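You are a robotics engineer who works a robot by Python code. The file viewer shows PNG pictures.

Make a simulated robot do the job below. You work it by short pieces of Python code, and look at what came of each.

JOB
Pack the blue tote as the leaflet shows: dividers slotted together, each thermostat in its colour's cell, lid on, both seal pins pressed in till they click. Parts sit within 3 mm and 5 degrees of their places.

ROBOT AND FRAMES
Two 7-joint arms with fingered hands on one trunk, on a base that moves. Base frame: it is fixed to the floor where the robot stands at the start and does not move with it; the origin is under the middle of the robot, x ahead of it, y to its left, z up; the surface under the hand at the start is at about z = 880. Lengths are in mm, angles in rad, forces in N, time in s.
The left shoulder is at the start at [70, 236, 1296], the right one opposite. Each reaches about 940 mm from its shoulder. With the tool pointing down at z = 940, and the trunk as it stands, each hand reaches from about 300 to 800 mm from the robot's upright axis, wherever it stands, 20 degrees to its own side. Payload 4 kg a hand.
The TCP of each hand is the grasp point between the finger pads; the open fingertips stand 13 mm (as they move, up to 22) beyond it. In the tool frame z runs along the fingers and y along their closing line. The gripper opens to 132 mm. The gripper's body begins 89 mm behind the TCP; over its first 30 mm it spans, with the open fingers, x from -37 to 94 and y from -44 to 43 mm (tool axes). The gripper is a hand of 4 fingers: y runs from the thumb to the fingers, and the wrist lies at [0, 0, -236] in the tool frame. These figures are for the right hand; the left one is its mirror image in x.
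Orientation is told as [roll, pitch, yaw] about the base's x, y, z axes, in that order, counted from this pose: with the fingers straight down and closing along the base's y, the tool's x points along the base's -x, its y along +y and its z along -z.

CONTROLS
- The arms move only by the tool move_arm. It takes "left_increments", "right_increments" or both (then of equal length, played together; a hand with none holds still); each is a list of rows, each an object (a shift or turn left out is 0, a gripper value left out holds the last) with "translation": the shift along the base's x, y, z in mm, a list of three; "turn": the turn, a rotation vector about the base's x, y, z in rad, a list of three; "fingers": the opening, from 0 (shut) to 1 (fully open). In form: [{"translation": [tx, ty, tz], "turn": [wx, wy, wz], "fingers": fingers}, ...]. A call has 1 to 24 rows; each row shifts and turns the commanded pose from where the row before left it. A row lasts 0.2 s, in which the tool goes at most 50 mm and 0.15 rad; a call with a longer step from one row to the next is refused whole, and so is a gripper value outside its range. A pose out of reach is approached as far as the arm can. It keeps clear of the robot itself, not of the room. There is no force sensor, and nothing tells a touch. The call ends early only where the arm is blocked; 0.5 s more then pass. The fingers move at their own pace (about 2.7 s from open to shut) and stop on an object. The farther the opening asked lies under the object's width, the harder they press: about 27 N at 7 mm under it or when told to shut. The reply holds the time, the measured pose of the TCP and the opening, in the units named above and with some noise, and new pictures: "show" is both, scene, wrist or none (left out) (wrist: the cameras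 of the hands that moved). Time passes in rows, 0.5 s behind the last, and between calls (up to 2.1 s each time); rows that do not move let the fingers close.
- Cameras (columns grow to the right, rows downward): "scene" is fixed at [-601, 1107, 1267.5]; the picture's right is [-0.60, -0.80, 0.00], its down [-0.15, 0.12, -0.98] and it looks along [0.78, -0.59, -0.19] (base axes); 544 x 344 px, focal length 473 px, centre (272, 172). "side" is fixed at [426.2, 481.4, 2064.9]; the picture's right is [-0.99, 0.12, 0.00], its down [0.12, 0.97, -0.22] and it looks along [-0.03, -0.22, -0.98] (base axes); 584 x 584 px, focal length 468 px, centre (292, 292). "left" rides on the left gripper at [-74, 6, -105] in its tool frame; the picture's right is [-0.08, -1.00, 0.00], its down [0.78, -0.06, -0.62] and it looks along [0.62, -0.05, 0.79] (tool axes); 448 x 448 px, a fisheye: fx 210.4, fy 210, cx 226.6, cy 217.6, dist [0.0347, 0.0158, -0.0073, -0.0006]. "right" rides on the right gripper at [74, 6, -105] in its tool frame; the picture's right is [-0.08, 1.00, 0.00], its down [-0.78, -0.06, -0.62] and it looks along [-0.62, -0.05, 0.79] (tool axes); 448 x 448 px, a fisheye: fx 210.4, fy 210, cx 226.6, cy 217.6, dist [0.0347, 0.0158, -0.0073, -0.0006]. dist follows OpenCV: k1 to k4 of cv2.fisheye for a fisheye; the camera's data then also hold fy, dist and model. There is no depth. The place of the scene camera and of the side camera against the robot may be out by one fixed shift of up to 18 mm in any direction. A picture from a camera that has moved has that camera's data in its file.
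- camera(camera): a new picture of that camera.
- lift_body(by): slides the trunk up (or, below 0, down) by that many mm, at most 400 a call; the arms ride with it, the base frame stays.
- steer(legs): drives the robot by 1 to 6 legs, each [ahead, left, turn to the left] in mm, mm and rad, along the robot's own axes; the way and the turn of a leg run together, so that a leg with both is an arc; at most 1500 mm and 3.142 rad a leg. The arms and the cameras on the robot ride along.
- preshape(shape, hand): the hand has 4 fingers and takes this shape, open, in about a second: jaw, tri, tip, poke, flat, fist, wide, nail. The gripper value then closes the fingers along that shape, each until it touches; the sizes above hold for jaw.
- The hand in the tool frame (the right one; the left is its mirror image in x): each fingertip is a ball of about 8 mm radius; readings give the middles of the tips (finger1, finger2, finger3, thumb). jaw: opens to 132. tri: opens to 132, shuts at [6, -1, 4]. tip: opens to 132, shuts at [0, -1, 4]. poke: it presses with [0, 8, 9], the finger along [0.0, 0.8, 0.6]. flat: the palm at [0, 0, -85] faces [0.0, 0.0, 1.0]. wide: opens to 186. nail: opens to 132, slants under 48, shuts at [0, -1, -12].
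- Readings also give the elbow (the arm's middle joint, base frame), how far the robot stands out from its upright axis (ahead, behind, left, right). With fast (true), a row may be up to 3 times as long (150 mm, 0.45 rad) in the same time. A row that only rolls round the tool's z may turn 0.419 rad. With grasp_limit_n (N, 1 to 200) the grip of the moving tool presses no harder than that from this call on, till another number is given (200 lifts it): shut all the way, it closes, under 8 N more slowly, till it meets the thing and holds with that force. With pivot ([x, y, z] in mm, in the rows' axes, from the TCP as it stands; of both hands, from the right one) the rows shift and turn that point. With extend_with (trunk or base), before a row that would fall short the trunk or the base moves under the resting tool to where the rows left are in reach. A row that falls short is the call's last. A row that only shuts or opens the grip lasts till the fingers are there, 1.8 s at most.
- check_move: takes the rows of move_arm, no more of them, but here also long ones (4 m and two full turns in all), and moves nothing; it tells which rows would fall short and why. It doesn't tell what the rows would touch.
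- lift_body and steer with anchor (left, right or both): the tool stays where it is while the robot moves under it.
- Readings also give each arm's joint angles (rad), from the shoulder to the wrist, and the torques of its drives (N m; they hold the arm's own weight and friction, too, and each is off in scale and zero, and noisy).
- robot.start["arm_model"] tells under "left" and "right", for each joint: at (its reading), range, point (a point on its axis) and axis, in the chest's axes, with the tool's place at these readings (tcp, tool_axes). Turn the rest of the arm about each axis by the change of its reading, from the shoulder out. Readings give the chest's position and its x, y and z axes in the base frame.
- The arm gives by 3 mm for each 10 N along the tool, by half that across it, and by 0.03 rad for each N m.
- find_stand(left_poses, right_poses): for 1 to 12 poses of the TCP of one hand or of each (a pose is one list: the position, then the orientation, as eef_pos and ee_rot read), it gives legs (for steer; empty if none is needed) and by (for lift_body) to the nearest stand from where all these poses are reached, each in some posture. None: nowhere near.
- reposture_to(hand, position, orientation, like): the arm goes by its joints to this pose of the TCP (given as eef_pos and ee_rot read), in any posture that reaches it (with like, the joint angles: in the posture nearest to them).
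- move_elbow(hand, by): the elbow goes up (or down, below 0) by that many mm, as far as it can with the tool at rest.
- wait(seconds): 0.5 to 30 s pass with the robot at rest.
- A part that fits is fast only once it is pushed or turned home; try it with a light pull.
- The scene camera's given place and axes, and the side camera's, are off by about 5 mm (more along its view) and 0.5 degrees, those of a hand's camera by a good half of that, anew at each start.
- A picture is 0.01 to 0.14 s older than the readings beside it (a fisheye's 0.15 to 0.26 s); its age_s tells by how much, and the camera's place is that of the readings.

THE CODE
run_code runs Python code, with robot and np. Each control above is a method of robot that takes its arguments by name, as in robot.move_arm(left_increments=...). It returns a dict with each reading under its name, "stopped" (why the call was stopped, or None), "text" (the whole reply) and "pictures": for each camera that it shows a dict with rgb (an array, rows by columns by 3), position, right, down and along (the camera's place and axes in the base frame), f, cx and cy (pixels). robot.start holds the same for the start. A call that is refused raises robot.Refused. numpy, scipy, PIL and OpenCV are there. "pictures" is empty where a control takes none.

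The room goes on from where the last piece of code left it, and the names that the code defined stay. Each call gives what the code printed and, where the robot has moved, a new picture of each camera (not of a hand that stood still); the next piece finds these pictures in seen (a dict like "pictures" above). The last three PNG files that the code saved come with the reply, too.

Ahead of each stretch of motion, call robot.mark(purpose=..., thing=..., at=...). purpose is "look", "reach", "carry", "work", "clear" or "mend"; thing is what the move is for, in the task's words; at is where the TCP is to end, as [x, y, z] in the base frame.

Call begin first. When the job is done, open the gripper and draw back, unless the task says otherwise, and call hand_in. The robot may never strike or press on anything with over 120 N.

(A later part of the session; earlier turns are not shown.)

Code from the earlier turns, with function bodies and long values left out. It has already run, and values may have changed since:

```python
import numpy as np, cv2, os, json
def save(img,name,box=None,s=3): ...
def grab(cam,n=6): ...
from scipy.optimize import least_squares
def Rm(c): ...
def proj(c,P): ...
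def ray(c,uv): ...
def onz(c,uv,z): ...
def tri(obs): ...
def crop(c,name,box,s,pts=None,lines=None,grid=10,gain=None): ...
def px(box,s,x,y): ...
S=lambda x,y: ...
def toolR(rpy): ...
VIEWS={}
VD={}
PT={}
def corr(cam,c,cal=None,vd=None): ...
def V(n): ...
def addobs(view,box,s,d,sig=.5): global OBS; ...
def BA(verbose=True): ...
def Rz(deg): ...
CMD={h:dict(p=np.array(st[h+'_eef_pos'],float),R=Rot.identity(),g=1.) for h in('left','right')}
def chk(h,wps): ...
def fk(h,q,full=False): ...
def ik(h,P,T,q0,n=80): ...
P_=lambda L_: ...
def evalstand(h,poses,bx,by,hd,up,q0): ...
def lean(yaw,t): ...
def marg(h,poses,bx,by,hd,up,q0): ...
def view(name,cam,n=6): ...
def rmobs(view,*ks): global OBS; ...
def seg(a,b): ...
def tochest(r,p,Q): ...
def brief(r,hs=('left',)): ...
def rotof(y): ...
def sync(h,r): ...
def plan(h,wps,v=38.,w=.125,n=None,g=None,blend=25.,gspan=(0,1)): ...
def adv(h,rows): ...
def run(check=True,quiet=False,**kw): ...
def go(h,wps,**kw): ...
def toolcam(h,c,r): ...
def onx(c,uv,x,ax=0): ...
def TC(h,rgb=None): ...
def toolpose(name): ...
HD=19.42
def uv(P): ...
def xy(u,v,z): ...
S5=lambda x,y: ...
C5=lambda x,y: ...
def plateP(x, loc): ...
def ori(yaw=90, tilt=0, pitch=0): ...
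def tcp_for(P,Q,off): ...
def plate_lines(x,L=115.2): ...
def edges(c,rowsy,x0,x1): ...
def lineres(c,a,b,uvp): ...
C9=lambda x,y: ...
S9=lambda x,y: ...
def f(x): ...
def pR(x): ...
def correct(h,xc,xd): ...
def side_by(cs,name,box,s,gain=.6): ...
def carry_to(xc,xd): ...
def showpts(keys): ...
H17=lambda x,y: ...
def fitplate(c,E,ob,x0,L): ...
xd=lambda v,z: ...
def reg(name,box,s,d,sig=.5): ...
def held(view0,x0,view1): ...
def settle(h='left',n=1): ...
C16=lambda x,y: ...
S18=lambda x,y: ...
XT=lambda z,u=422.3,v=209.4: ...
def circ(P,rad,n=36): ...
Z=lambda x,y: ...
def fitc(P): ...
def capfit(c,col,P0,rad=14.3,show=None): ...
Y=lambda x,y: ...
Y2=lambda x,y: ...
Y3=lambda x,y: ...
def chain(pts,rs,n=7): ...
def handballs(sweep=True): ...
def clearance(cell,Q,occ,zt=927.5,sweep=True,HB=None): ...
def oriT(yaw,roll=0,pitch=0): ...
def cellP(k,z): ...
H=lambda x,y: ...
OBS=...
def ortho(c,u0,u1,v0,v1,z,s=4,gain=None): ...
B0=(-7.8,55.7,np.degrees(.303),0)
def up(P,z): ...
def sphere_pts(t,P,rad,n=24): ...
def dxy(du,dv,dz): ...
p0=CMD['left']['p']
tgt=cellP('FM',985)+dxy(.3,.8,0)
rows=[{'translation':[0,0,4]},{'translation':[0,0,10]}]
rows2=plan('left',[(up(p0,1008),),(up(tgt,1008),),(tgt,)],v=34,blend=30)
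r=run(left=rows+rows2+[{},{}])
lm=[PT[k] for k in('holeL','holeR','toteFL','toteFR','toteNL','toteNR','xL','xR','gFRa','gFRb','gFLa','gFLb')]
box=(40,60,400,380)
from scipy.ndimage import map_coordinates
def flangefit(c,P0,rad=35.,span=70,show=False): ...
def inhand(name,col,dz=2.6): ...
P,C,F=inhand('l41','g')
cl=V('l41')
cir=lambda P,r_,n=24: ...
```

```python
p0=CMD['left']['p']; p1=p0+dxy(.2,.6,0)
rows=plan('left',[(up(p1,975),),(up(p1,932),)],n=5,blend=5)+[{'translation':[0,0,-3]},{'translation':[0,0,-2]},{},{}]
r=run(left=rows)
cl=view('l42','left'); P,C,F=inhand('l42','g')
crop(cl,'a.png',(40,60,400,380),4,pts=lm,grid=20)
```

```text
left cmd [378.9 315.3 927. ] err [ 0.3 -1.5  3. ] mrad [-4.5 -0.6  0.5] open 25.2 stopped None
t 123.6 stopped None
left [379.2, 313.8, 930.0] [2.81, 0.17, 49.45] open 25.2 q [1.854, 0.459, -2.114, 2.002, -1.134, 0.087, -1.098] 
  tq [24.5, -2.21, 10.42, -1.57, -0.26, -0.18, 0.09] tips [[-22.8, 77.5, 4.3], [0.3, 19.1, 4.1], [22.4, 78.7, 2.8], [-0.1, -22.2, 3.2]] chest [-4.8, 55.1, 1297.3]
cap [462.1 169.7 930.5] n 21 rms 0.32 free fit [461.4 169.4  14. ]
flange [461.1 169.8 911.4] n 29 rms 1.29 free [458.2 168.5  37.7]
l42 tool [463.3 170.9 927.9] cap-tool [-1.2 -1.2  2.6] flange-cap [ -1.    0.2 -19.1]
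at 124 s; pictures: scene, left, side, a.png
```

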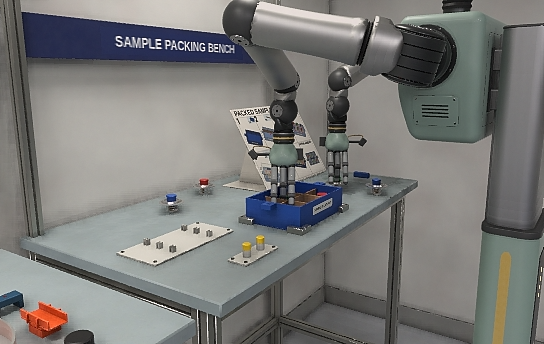

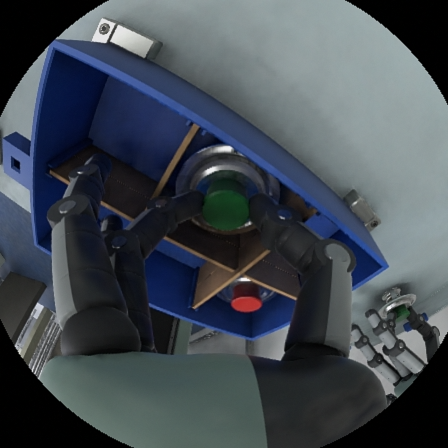

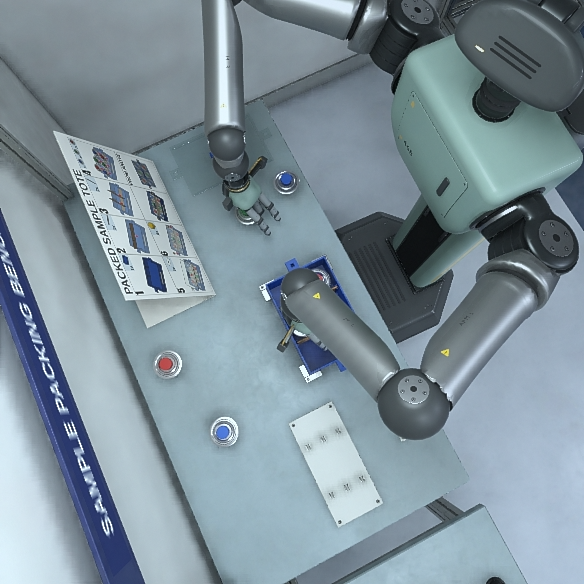

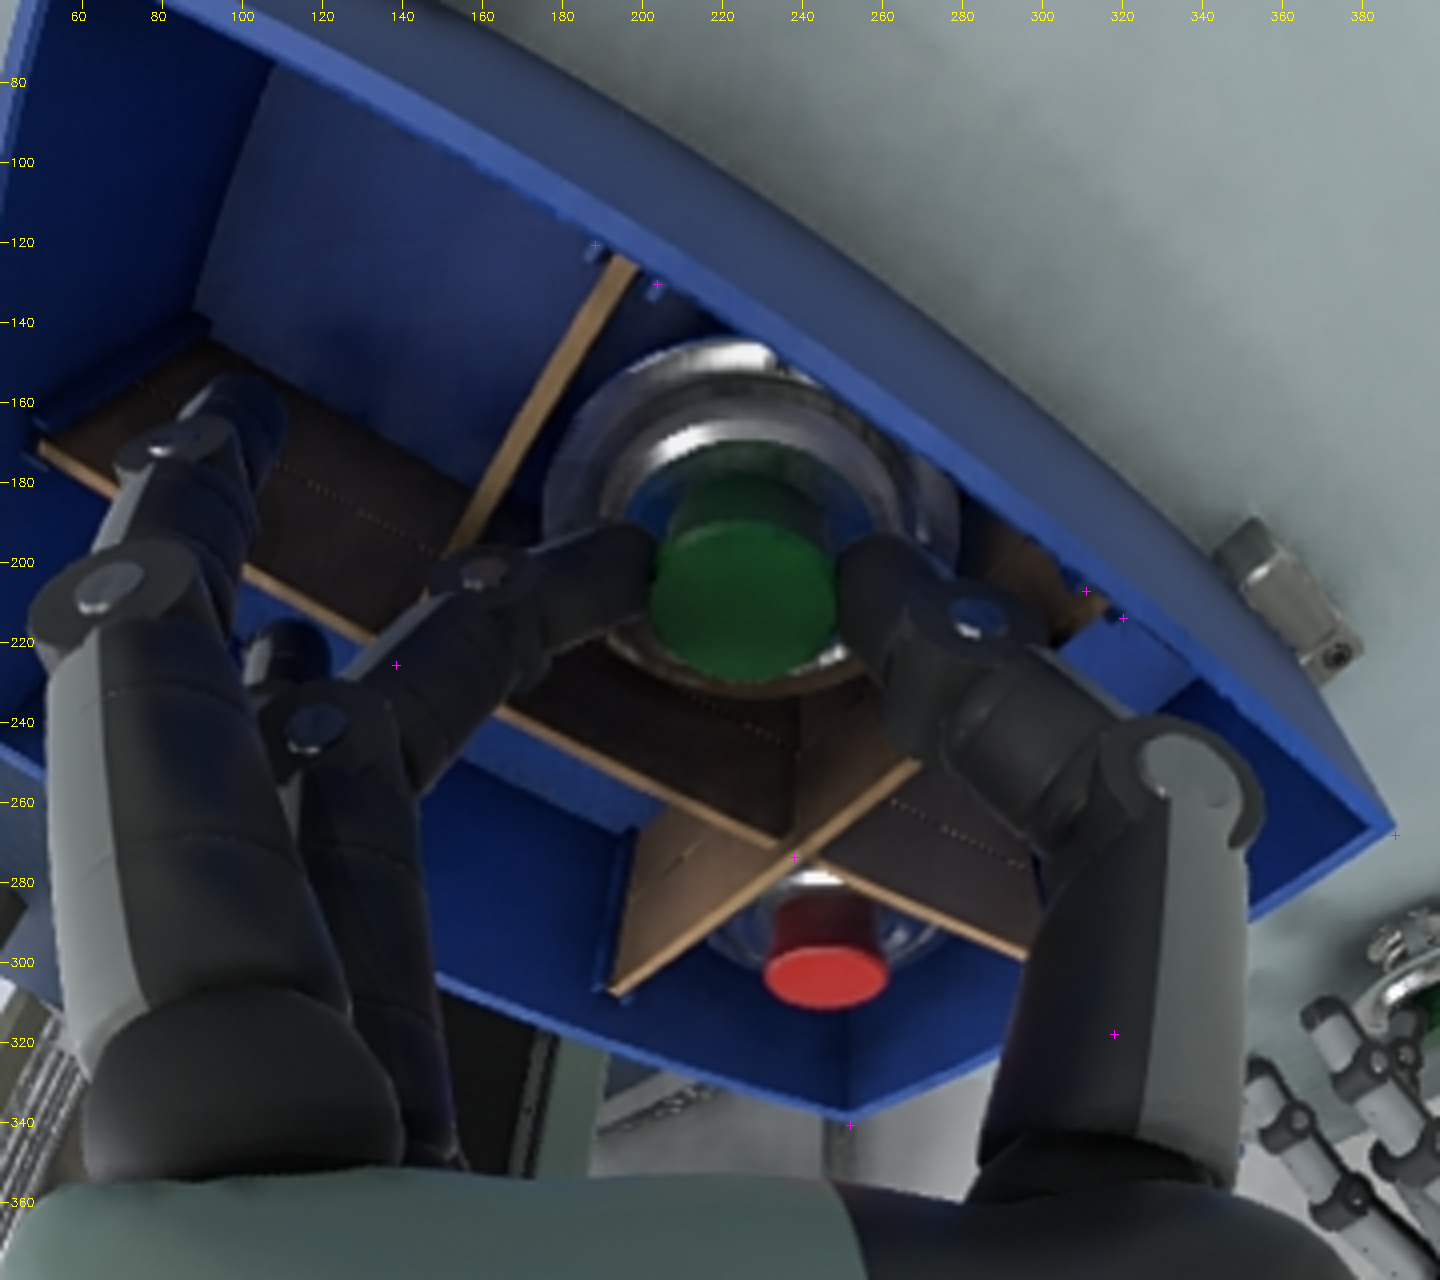

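```python
robot.mark(purpose='clear',thing='green thermostat',at=xy(620,260,1005).tolist())
r=run(left=[{'translation':[0,0,1.5]},{'fingers':35/132}],quiet=True)
p0=CMD['left']['p']
rowsL=[{'translation':[0,0,5]},{'translation':[0,0,12]}]; CMD['left']['p']=p0+[0,0,17]
rowsL+=plan('left',[(up(p0,990),),(xy(620,260,1005),oriT(55,2))],v=34,blend=25); CMD['left']['p']=p0
q0=CMD['right']['p']; tgt=cellP('NM',985)+dxy(0,0.5,-1.5)
rowsR=[{'translation':[0,0,4]},{'translation':[0,0,10]}]; CMD['right']['p']=q0+[0,0,14]
rowsR+=plan('right',[(up(q0,1008),),(up(tgt,1008),),(tgt,)],v=36,blend=30); CMD['right']['p']=q0
print(len(rowsL),len(rowsR))
robot.mark(purpose='carry',thing='green thermostat',at=cellP('NM',928).tolist())
r=run(left=rowsL,right=rowsR+[{},{}])
cr=view('r43','right'); cl=view('l43','left'); P,C,F=inhand('r43','g',1.0)
crop(cr,'a.png',(60,60,420,380),4,pts=lm,grid=20)
```

```text
left cmd [378.9 315.3 928.5] err [ 0.6 -1.2  1.6] mrad [-1.   0.4  2.5] open 35.1 stopped None
10 15
left cmd [ 498.3  451.4 1005. ] err [-0.3 -1.3  0.2] mrad [-2.6  1.9 -3.9] open 35.8 stopped None
right cmd [305.2 288.4 983.5] err [ 0.8 -0.5  1.4] mrad [-1.9  2.4  0.5] open 25.2 stopped None
t 129.9 stopped None
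left [498.0, 450.1, 1005.2] [2.06, 0.17, 74.2] open 35.8 q [1.95, 0.483, -2.164, 1.452, -1.236, 0.391, -1.223] 
  tq [31.4, -3.52, 11.8, -3.11, -0.26, -0.02, 0.1] tips [[-22.8, 99.8, -9.2], [-0.3, 24.6, 4.2], [22.6, 103.4, -11.8], [0.6, -26.5, 3.2]] chest [-3.3, 56.3, 1296.8]
right [306.0, 287.9, 984.9] [3.04, 0.17, 49.45] open 25.2 q [1.878, -0.145, -1.845, 1.778, -1.145, 0.241, 1.377] 
  tq [14.35, 4.44, 6.97, -0.89, 0.04, 0.07, -0.12] tips [[22.7, 78.2, 3.8], [0.2, 18.9, 5.2], [-23.5, 77.9, 3.8], [-0.2, -21.7, 3.1]] chest [-3.3, 56.3, 1296.8]
cap [382.4 169.  987.1] n 21 rms 0.39 free fit [383.  169.3  14.1]
flange [382.6 169.3 968. ] n 29 rms 0.9 free [382.8 169.3  35.1]
r43 tool [383.8 169.  986.1] cap-tool [-1.4 -0.   1. ] flange-cap [  0.2   0.3 -19.1]
at 130 s; pictures: scene, right, left, side, a.png
```

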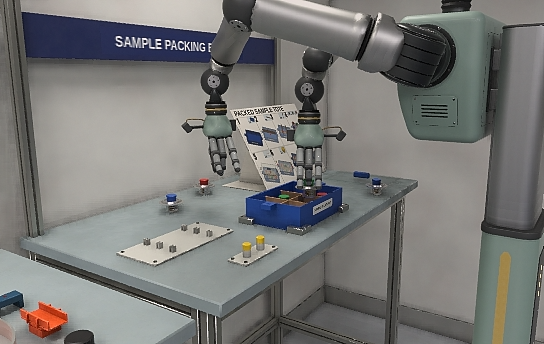

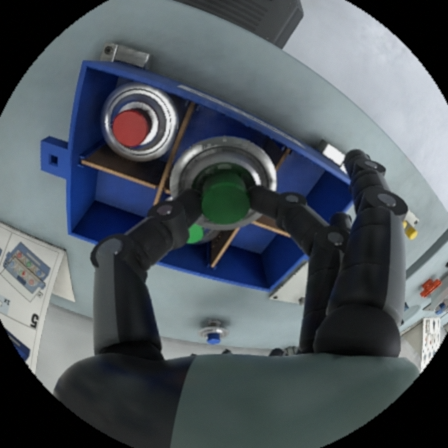

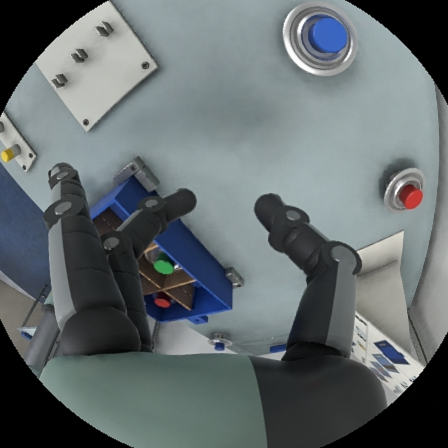

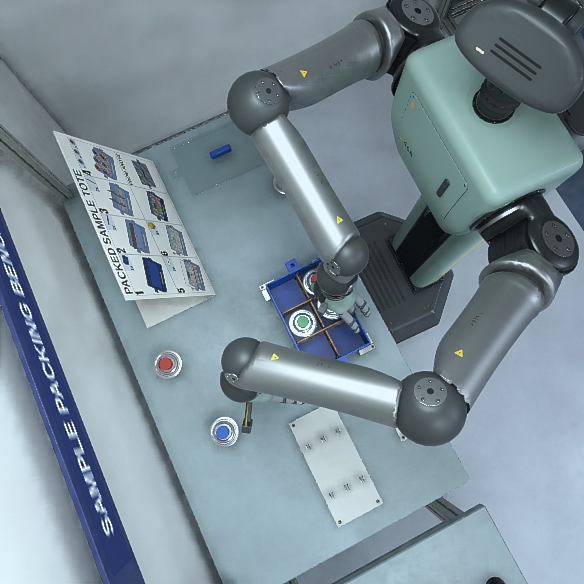

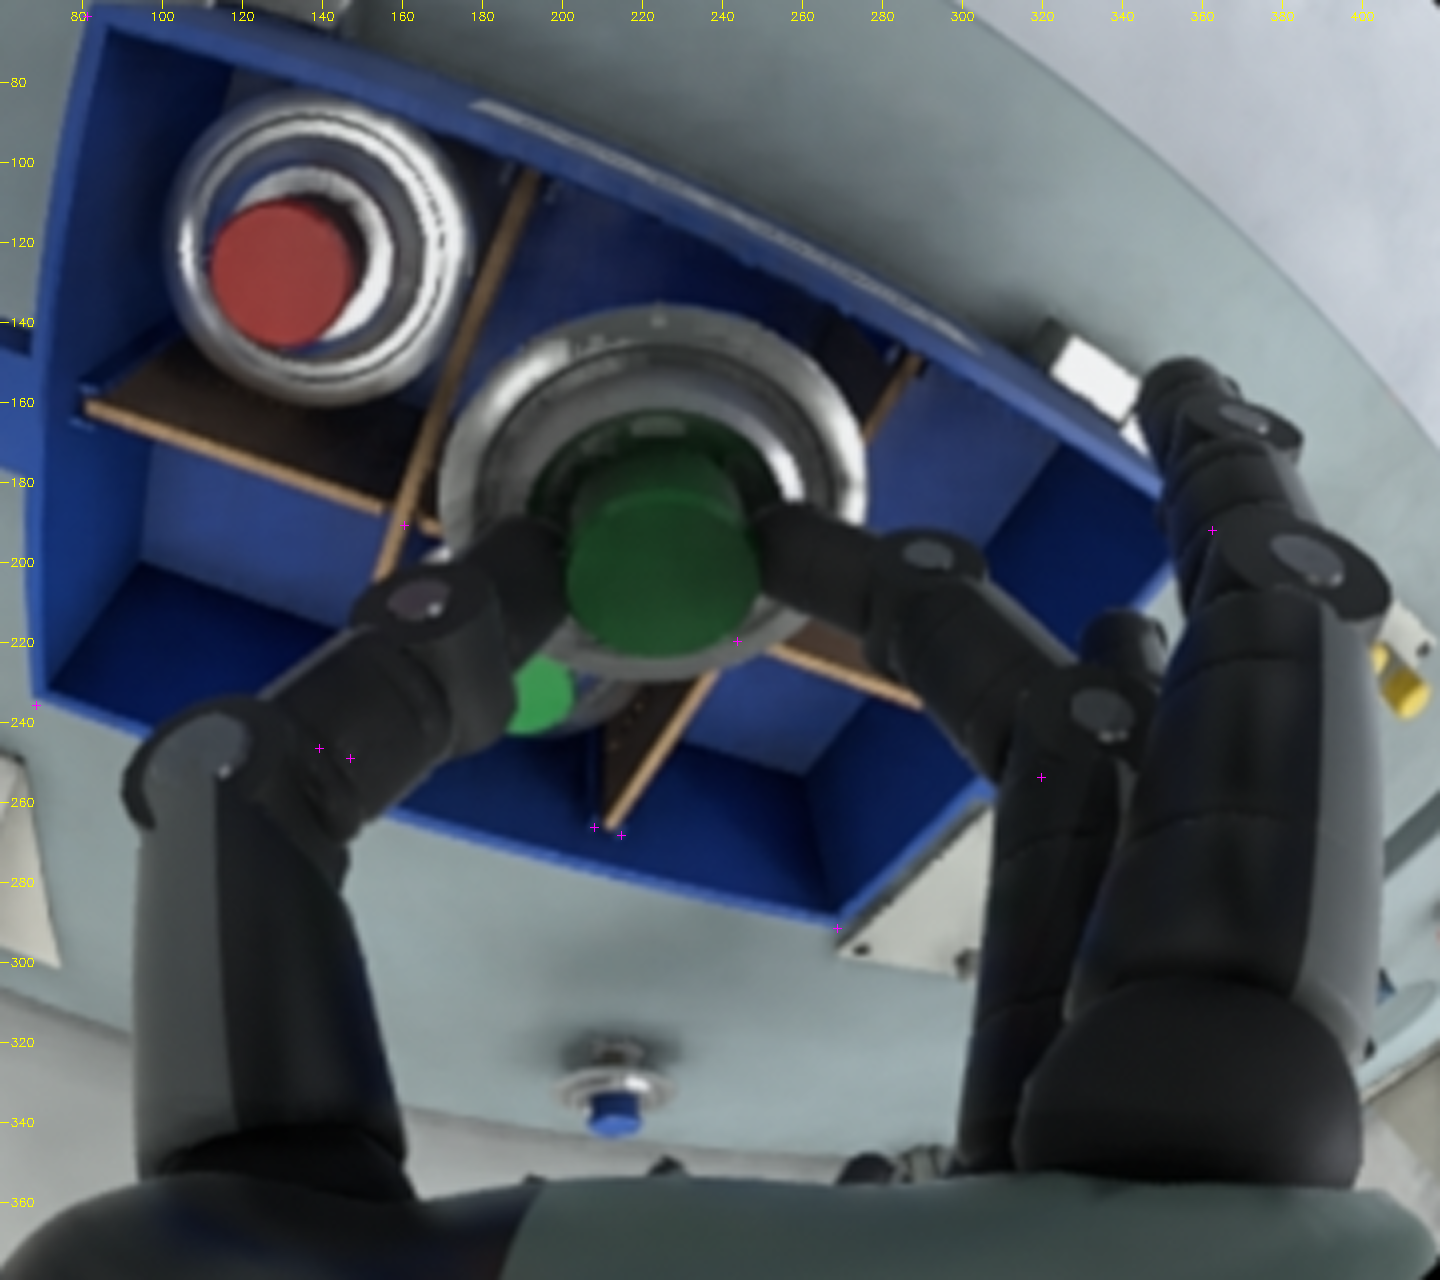

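```python
cr=V('r43')
crop(cr,'a.png',(30,40,130,250),5,pts=lm,grid=20)
crop(cr,'b.png',(140,170,300,310),7,pts=lm,grid=20)
```

```text
at 130 s; pictures: a.png, b.png
```

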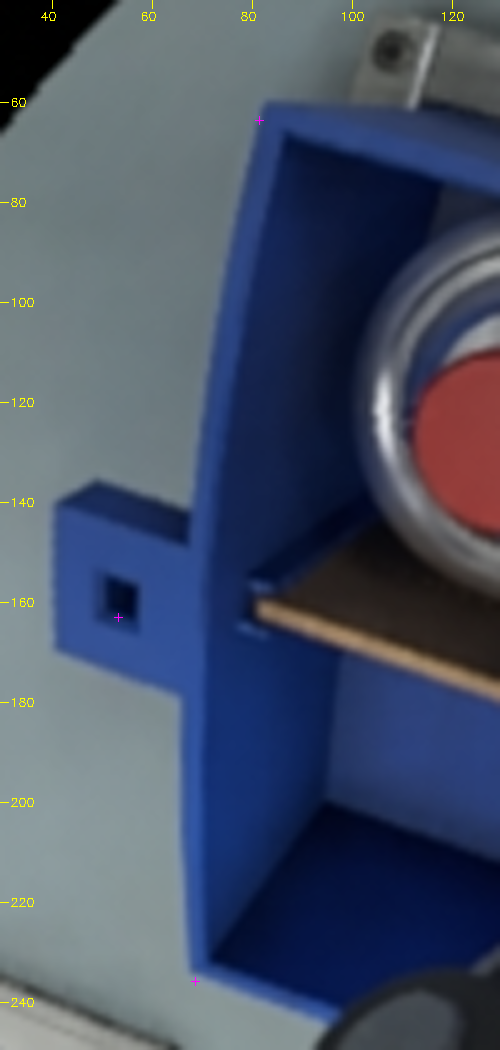

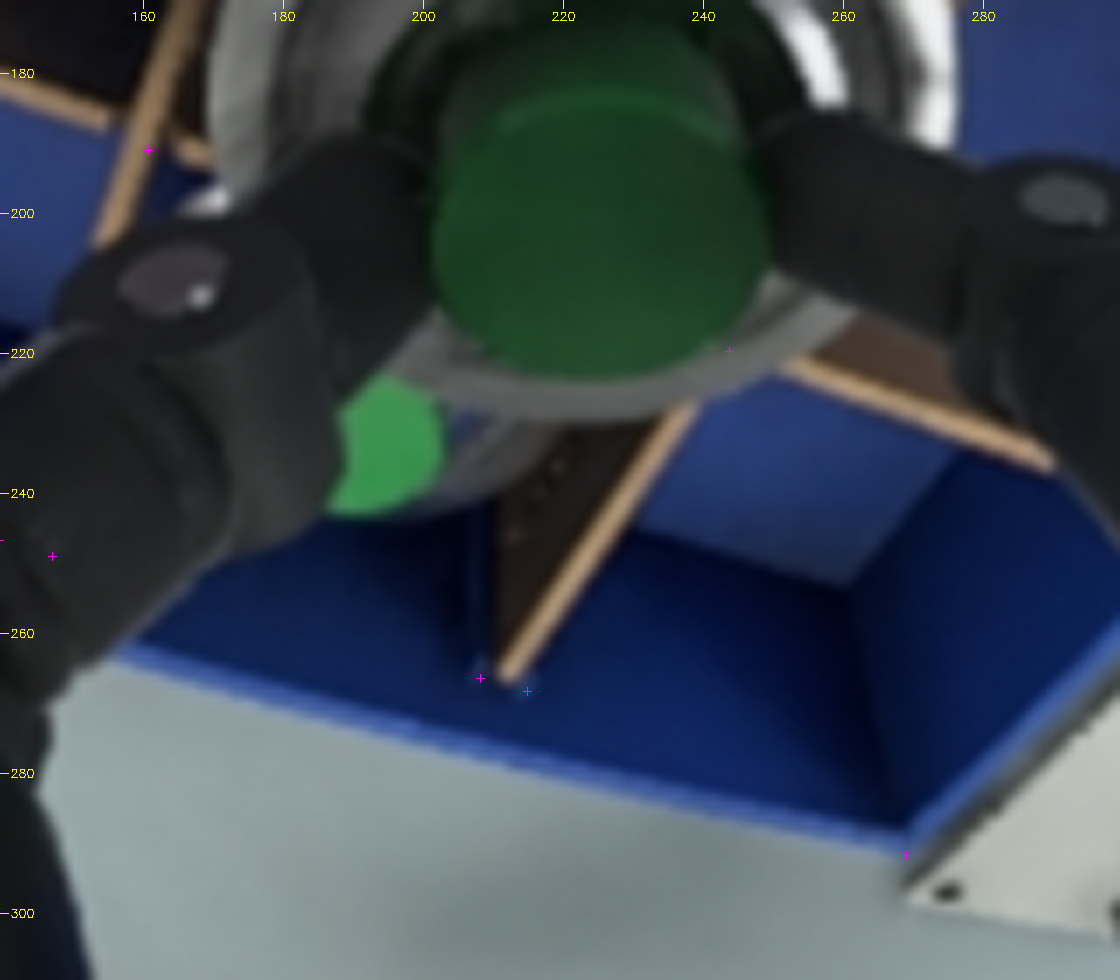

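```python
addobs('r43',(30,40,130,250),5,{'holeR':(117,602),'toteNR':(263,102),'toteFR':(191,971)})
def reg(name,box,s,d,sig=.5):
    addobs(name,box,s,d,sig); cam,c0=VIEWS[name]; ob=[o for o in OBS if o[0]==name and o[1] in PT]
    f=lambda x:np.r_[((proj(corr(cam,c0,None,x),[PT[o[1]] for o in ob])-[o[2] for o in ob])/np.array([o[3] for o in ob])[:,None]).ravel(),x/np.array([1.3,1.3,1.3,3,3,3])]
    s_=least_squares(f,np.zeros(6),loss='soft_l1',f_scale=2); VD[name]=s_.x; print(name,s_.x,'res',s_.fun[:-6]*sig)
reg('r43',(140,170,300,310),7,{'toteFL':(909,852),'xR':(143,135)})
P,C,F=inhand('r43','g',1.0); cr=V('r43')
capfit(cr,'r',cellP('NR',930),14.7); print(uv(cellP('NR',0)),uv(cellP('NM',0)))
cl=V('l43'); capfit(cl,'g',cellP('FM',930),14.7); capfit(cl,'r',PT['redF'],14.7); capfit(cl,'b',PT['blueL'],14.7)
sd=view('sd43','side'); capfit(sd,'g',cellP('FM',930),14.7)
```

```text
r43 [ 1.7  1.2  0.1 -1.6 -0.8  2.6] res [-0.2  0.1 -0.3  0.2  0.   0.1 -0.3 -0.2  0.7 -0.1]
cap [384.3 169.6 987.1] n 21 rms 0.4 free fit [385.  169.9  14.1]
flange [384.6 169.8 968. ] n 29 rms 0.83 free [384.7 169.8  35.1]
r43 tool [385.7 169.6 986.1] cap-tool [-1.4  0.   1. ] flange-cap [  0.2   0.2 -19.1]
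cap [383.4  91.2 930. ] n 21 rms 0.13 free fit [383.6  91.1  14.5]
[383.7  91.5   0. ] [383.7 170.    0. ]
cap [459.3 166.8 930. ] n 21 rms 0.09 free fit [459.2 166.7  14.7]
cap [803.2 111.1 927.1] n 21 rms 0.16 free fit [803.5 110.7  14.3]
cap [745.7 316.2 927.1] n 21 rms 0.23 free fit [745.1 316.2  15.1]
cap [462.6 170.7 930. ] n 21 rms 0.41 free fit [461.8 169.6  13.7]
at 130 s; pictures: none, as the robot has not moved
```

```python
p0=CMD['right']['p']; p1=p0+dxy(-.5,.3,0)
rows=plan('right',[(up(p1,975),),(up(p1,931),)],n=5,blend=5)+[{'translation':[0,0,-3]},{'translation':[0,0,-2]},{},{}]
r=run(right=rows)
cr=view('r44','right'); P,C,F=inhand('r44','g',1.0)
crop(cr,'a.png',(20,40,400,380),3,pts=lm,grid=20)
```

```text
right cmd [304.6 288.5 926. ] err [ 0.7 -0.2  2.9] mrad [1.1 1.2 2.5] open 25.3 stopped None
t 131.8 stopped None
right [305.3, 288.3, 928.9] [3.09, 0.0, 49.56] open 25.3 q [1.794, -0.18, -1.941, 1.738, -1.079, 0.159, 1.358] 
  tq [13.89, 3.4, 6.18, -0.33, -0.01, -0.03, -0.19] tips [[22.7, 78.2, 3.8], [0.2, 18.9, 5.2], [-23.5, 77.9, 3.8], [-0.2, -21.7, 3.1]] chest [-3.7, 56.2, 1294.2]
cap [383.5 170.5 931.2] n 21 rms 0.27 free fit [384.3 170.9  14. ]
flange [386.  172.3 912.1] n 29 rms 1.2 free [387.3 172.9  36.1]
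r44 tool [384.6 170.4 930.2] cap-tool [-1.1  0.1  1. ] flange-cap [  2.5   1.7 -19.1]
at 132 s; pictures: scene, right, side, a.png
```

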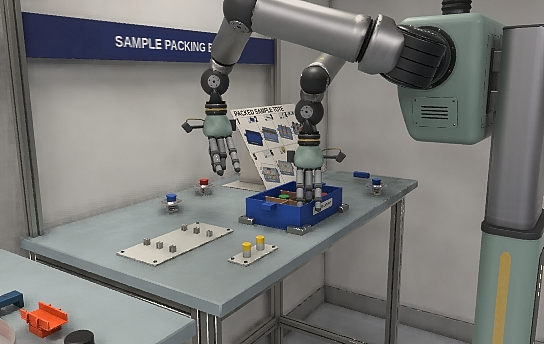

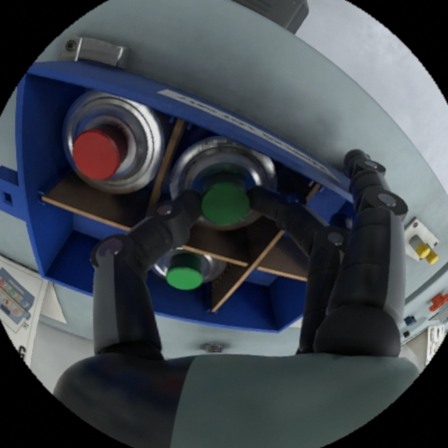

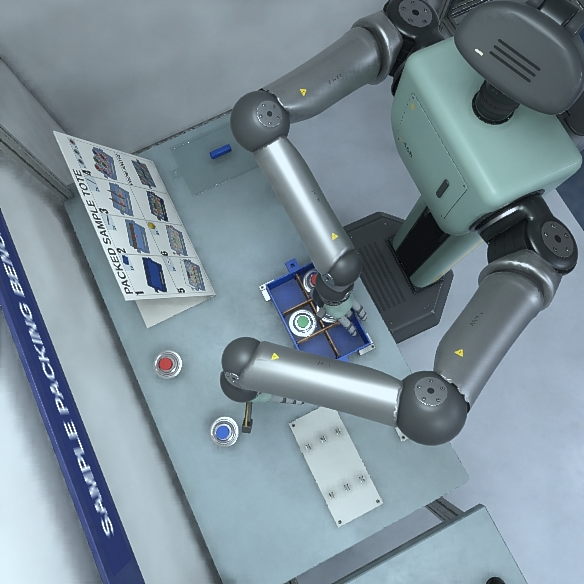

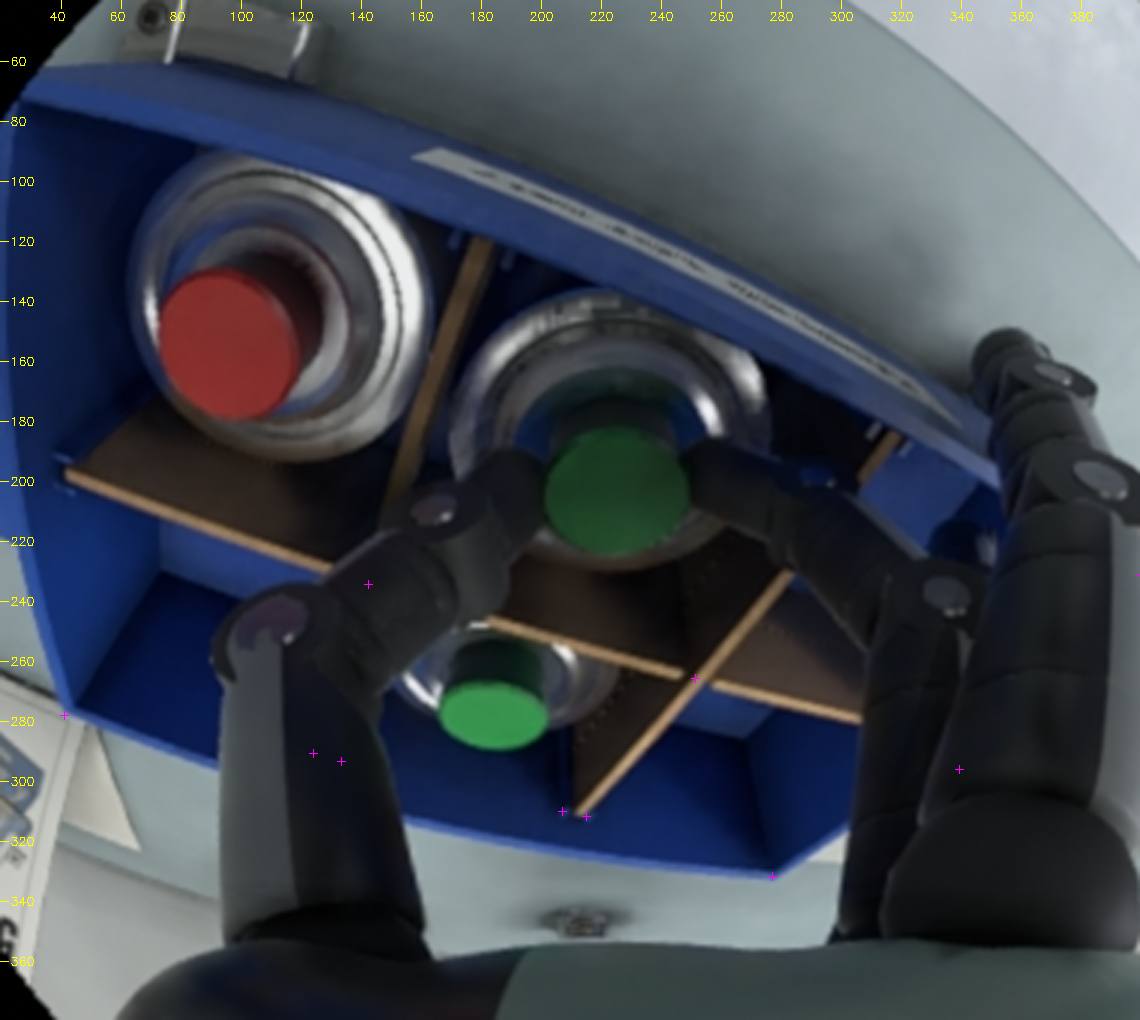

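```python
PT['capNR']=xy(383.7,91.1,930.)
Pn=capfit(cr,'r',PT['capNR'],14.7); OBS.append(('r44','capNR',proj(cr,Pn),.4))
reg('r44',(20,40,400,380),3,{'toteFR':(66,712),'toteFL':(774,878),'xL':(699,679)})
P,C,F=inhand('r44','g',1.0); capfit(V('r44'),'g',cellP('FM',930),14.7)
qR=r['right_joint angles']
for upz in(0,30,60,90):
    print(upz,marg('right',[('bR',up(PT['blueR'],z),oriT(y,2)) for y in(120,180,225) for z in(1005,958,924)]+[('FR',cellP('FR',z),oriT(225,2)) for z in(1005,927)],*B0[:3],upz,[1.9,.8,-2.1,2.3,-1.1,0,-1.5]))
qL=r['left_joint angles']
for upz in(0,30,60):
  for fw in(100,120,140):
    b=Rz(HD).apply([fw,-40,0])
    print(upz,fw,marg('left',[('rF',up(PT['redF'],z),oriT(55,2)) for z in(1005,924)]+[('FL',cellP('FL',z),oriT(-45,2)) for z in(1005,927)]+[('bL',up(PT['blueL'],z),oriT(45,2)) for z in(1005,924)],B0[0]+b[0],B0[1]+b[1],B0[2],upz,qL))
```

```text
cap [382.4  92.1 930. ] n 21 rms 0.12 free fit [382.7  91.9  14.4]
r44 [ 1.  -0.2  0.1 -4.  -1.2  2.1] res [-0.1  0.4 -0.3  0.   0.1 -0.3  0.2 -0.4]
cap [384.3 169.7 931.2] n 21 rms 0.26 free fit [384.9 170.   14.1]
flange [386.5 171.4 912.1] n 29 rms 0.99 free [387.1 171.7  35.5]
r44 tool [385.4 169.6 930.2] cap-tool [-1.1  0.1  1. ] flange-cap [  2.3   1.7 -19.1]
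cap [464.4 170.5 930. ] n 21 rms 0.13 free fit [464.8 170.6  14.4]
0 [-0.03, 0.03, 0.08, -0.09, 0.01, 0.05, -0.14, -0.03, 0.04, 0.36, 0.34]
30 [0.01, 0.07, 0.13, -0.03, 0.05, 0.11, -0.07, 0.03, 0.09, 0.35, 0.33]
60 [0.05, 0.12, 0.19, 0.02, 0.1, 0.17, 0.01, 0.08, 0.15, 0.34, 0.33]
90 [0.09, 0.18, 0.25, 0.07, 0.16, 0.23, 0.05, 0.14, 0.21, 0.34, 0.32]
0 100 [0.21, 0.16, -0.02, 0.08, 0.24, 0.3]
0 120 [0.27, 0.31, -0.18, 0.01, 0.24, 0.31]
0 140 [0.29, 0.33, -0.34, -0.11, 0.24, 0.31]
30 100 [0.23, 0.09, 0.02, 0.13, 0.26, 0.33]
30 120 [0.29, 0.31, -0.12, 0.07, 0.26, 0.33]
30 140 [0.31, 0.34, -0.27, 0.01, 0.26, 0.33]
60 100 [0.2, 0.01, 0.05, 0.18, 0.29, 0.36]
60 120 [0.3, 0.23, -0.03, 0.13, 0.29, 0.36]
60 140 [0.32, 0.35, -0.18, 0.07, 0.29, 0.36]
at 132 s; pictures: none, as the robot has not moved
```

```python
sd=V('sd2'); sc=V('sc2')
for nm,p,z in(('wall base a',(545/2,212/2),0),('wall base b',(740/2,136/2),0),('table FRc',(131/2,398/2),884),('table NRc',(526/2,199/2),884),('table NLc',(937/2,962/2),884),('table back',(440/2,1165/2),884)):
    print(nm,uv(onz(sd,p,z)))
for nm,p,z in(('wall corner base',(651/2,612/2),0),('wall base r',(950/2,690/2),0),('table FL',(42/2,478/2),884),('post base',(75/2,470/2),884)):
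    print(nm,uv(onz(sc,p,z)))
cl=V('l43'); crop(cl,'a.png',(300,0,448,448),3,lines=[(xy(880,v0,884),xy(880,v0+200,884)) for v0 in(-200,0,200)]+[(xy(900,v0,0),xy(900,v0+200,0)) for v0 in(-200,0,200)],grid=40)
crop(sc,'b.png',(0,0,544,344),3,lines=[(xy(890,650,z),xy(890,-450,z)) for z in(884,1030,1200,1400)]+[(xy(280,650,z),xy(280,-440,z)) for z in(884,200)],grid=40)
crop(sd,'c.png',(0,0,584,584),2,lines=[(xy(890,650,z),xy(890,-450,z)) for z in(884,1030,1200,1400)],grid=40)
```

```text
wall base a [  31.2 -970.1    0. ]
wall base b [-499.5 -942.6    0. ]
table FRc [ 876.9 -415.7  884. ]
table NRc [ 273.  -448.2  884. ]
table NLc [279.7 677.1 884. ]
table back [893.  612.1 884. ]
wall corner base [ 873.4 -943.     0. ]
wall base r [ 102.7 -979.7    0. ]
table FL [862.7 686.8 884. ]
post base [857.1 649.7 884. ]
at 132 s; pictures: a.png, b.png, c.png
```

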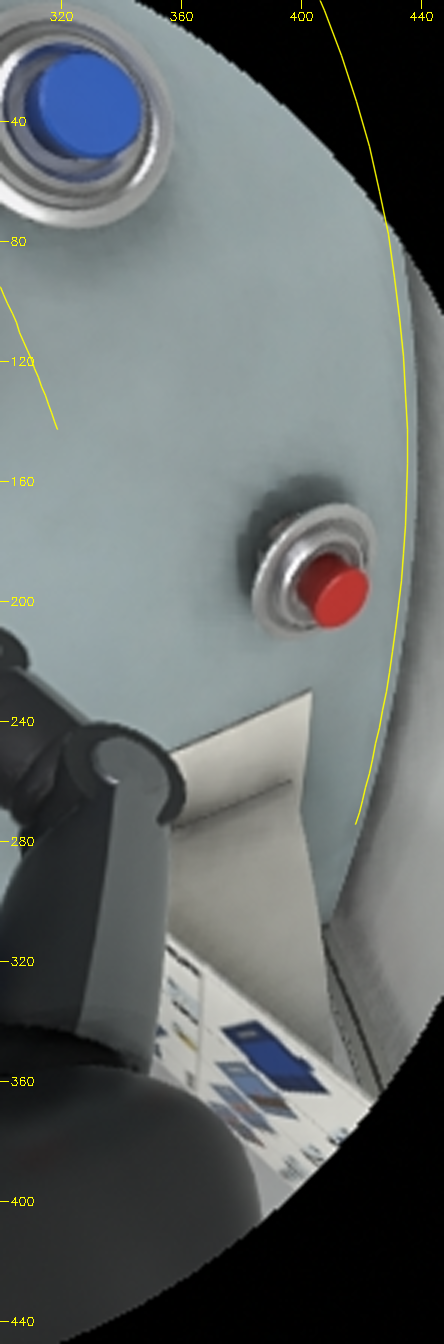

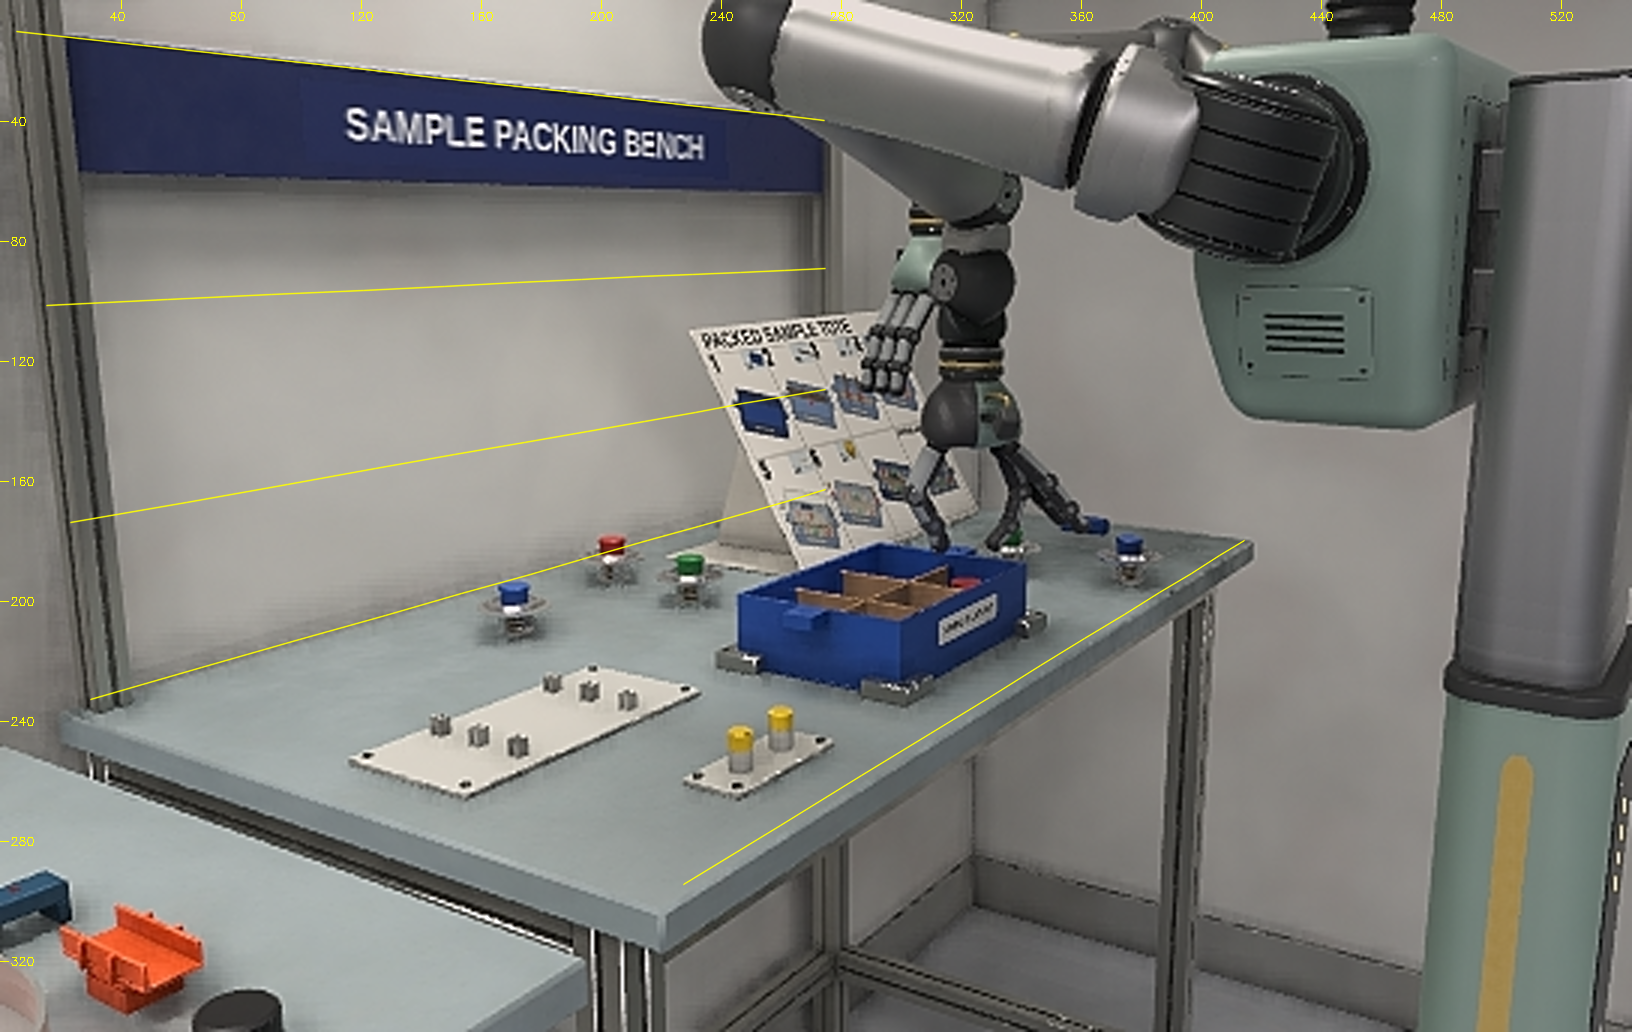

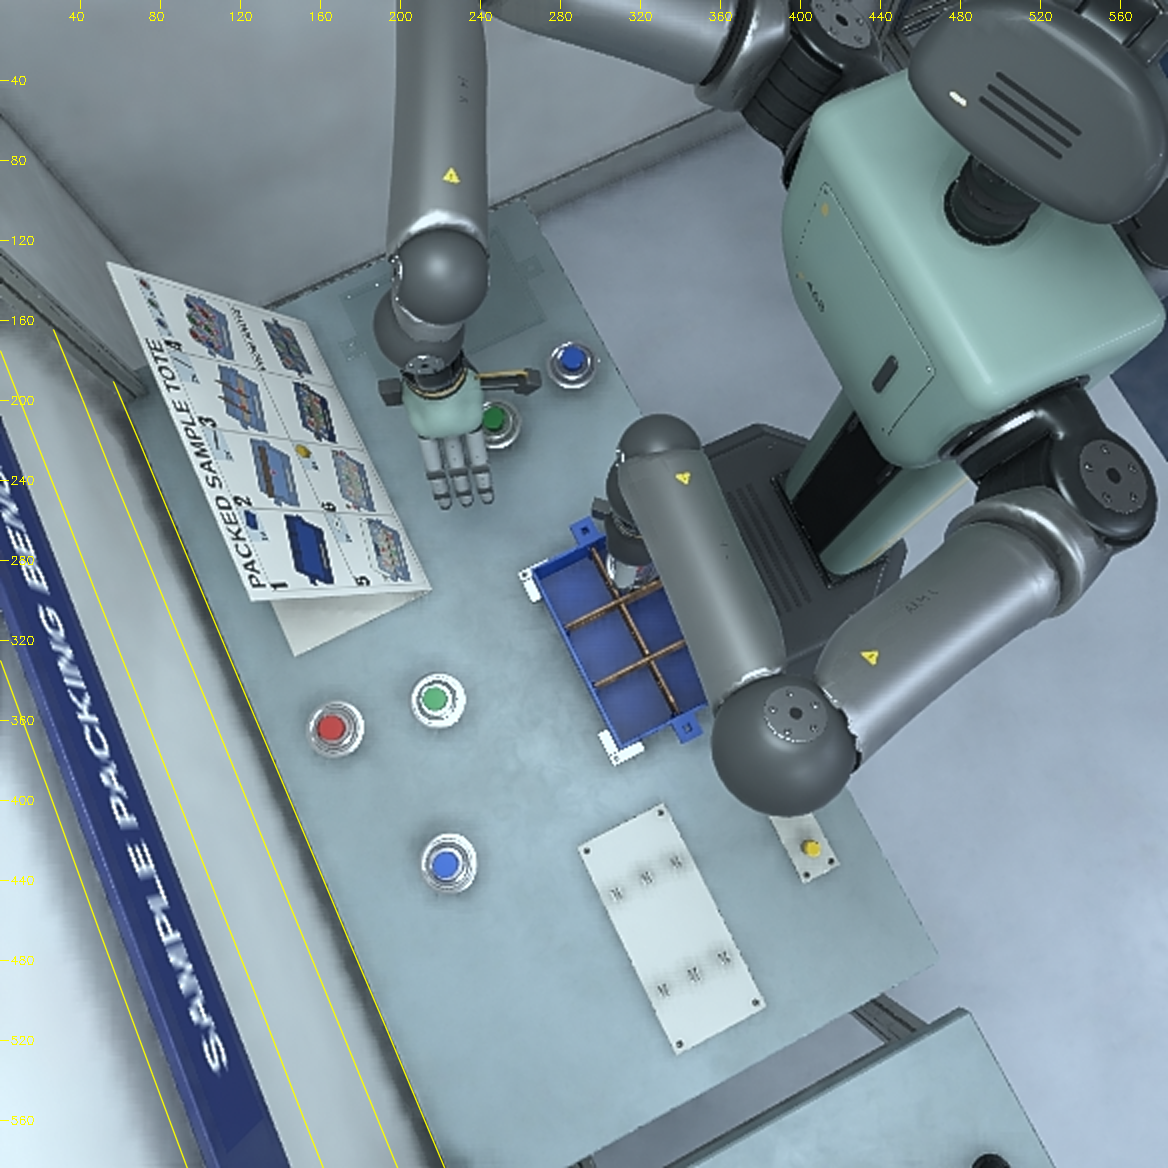

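```python
robot.mark(purpose='clear',thing='green thermostat',at=cellP('NM',985).tolist())
r=run(right=[{'translation':[0,0,1]},{'fingers':35/132}],quiet=True)
r=robot.lift_body(by=55); brief(r,('left','right'))
for h in('left','right'):
    print(h,np.array(r[h+'_eef_pos'])-CMD[h]['p']); CMD[h]['p']=CMD[h]['p']+[0,0,55]
cr=view('r45','right'); crop(cr,'a.png',(30,40,400,380),4,pts=lm,grid=20)
```

```text
right cmd [304.6 288.5 927. ] err [-0.1  0.2  1.1] mrad [-0.3  1.1  0.5] open 34.2 stopped None
t 134.7 stopped None
left [498.6, 450.4, 1059.7] [2.01, 0.17, 74.2] open 35.8 q [1.96, 0.48, -2.169, 1.452, -1.234, 0.4, -1.222] 
  tq [31.89, -3.41, 12.19, -2.8, -0.36, -0.01, 0.18] tips [[-22.7, 101.1, -10.4], [-0.3, 24.6, 4.2], [22.6, 103.4, -11.8], [0.6, -26.5, 3.2]] chest [-3.4, 57.2, 1347.3]
right [305.2, 287.8, 982.7] [3.04, 0.06, 49.45] open 36.6 q [1.792, -0.18, -1.941, 1.74, -1.079, 0.157, 1.36] 
  tq [14.77, 3.08, 7.62, -0.51, -0.31, 0.09, -0.16] tips [[22.8, 102.4, -11.8], [-0.5, 26.0, 4.7], [-22.9, 101.1, -11.7], [-0.2, -26.9, 3.6]] chest [-3.4, 57.2, 1347.3]
left [ 0.3 -1.  54.7]
right [ 0.6 -0.7 55.7]
at 135 s; pictures: scene, right, left, side, a.png
```

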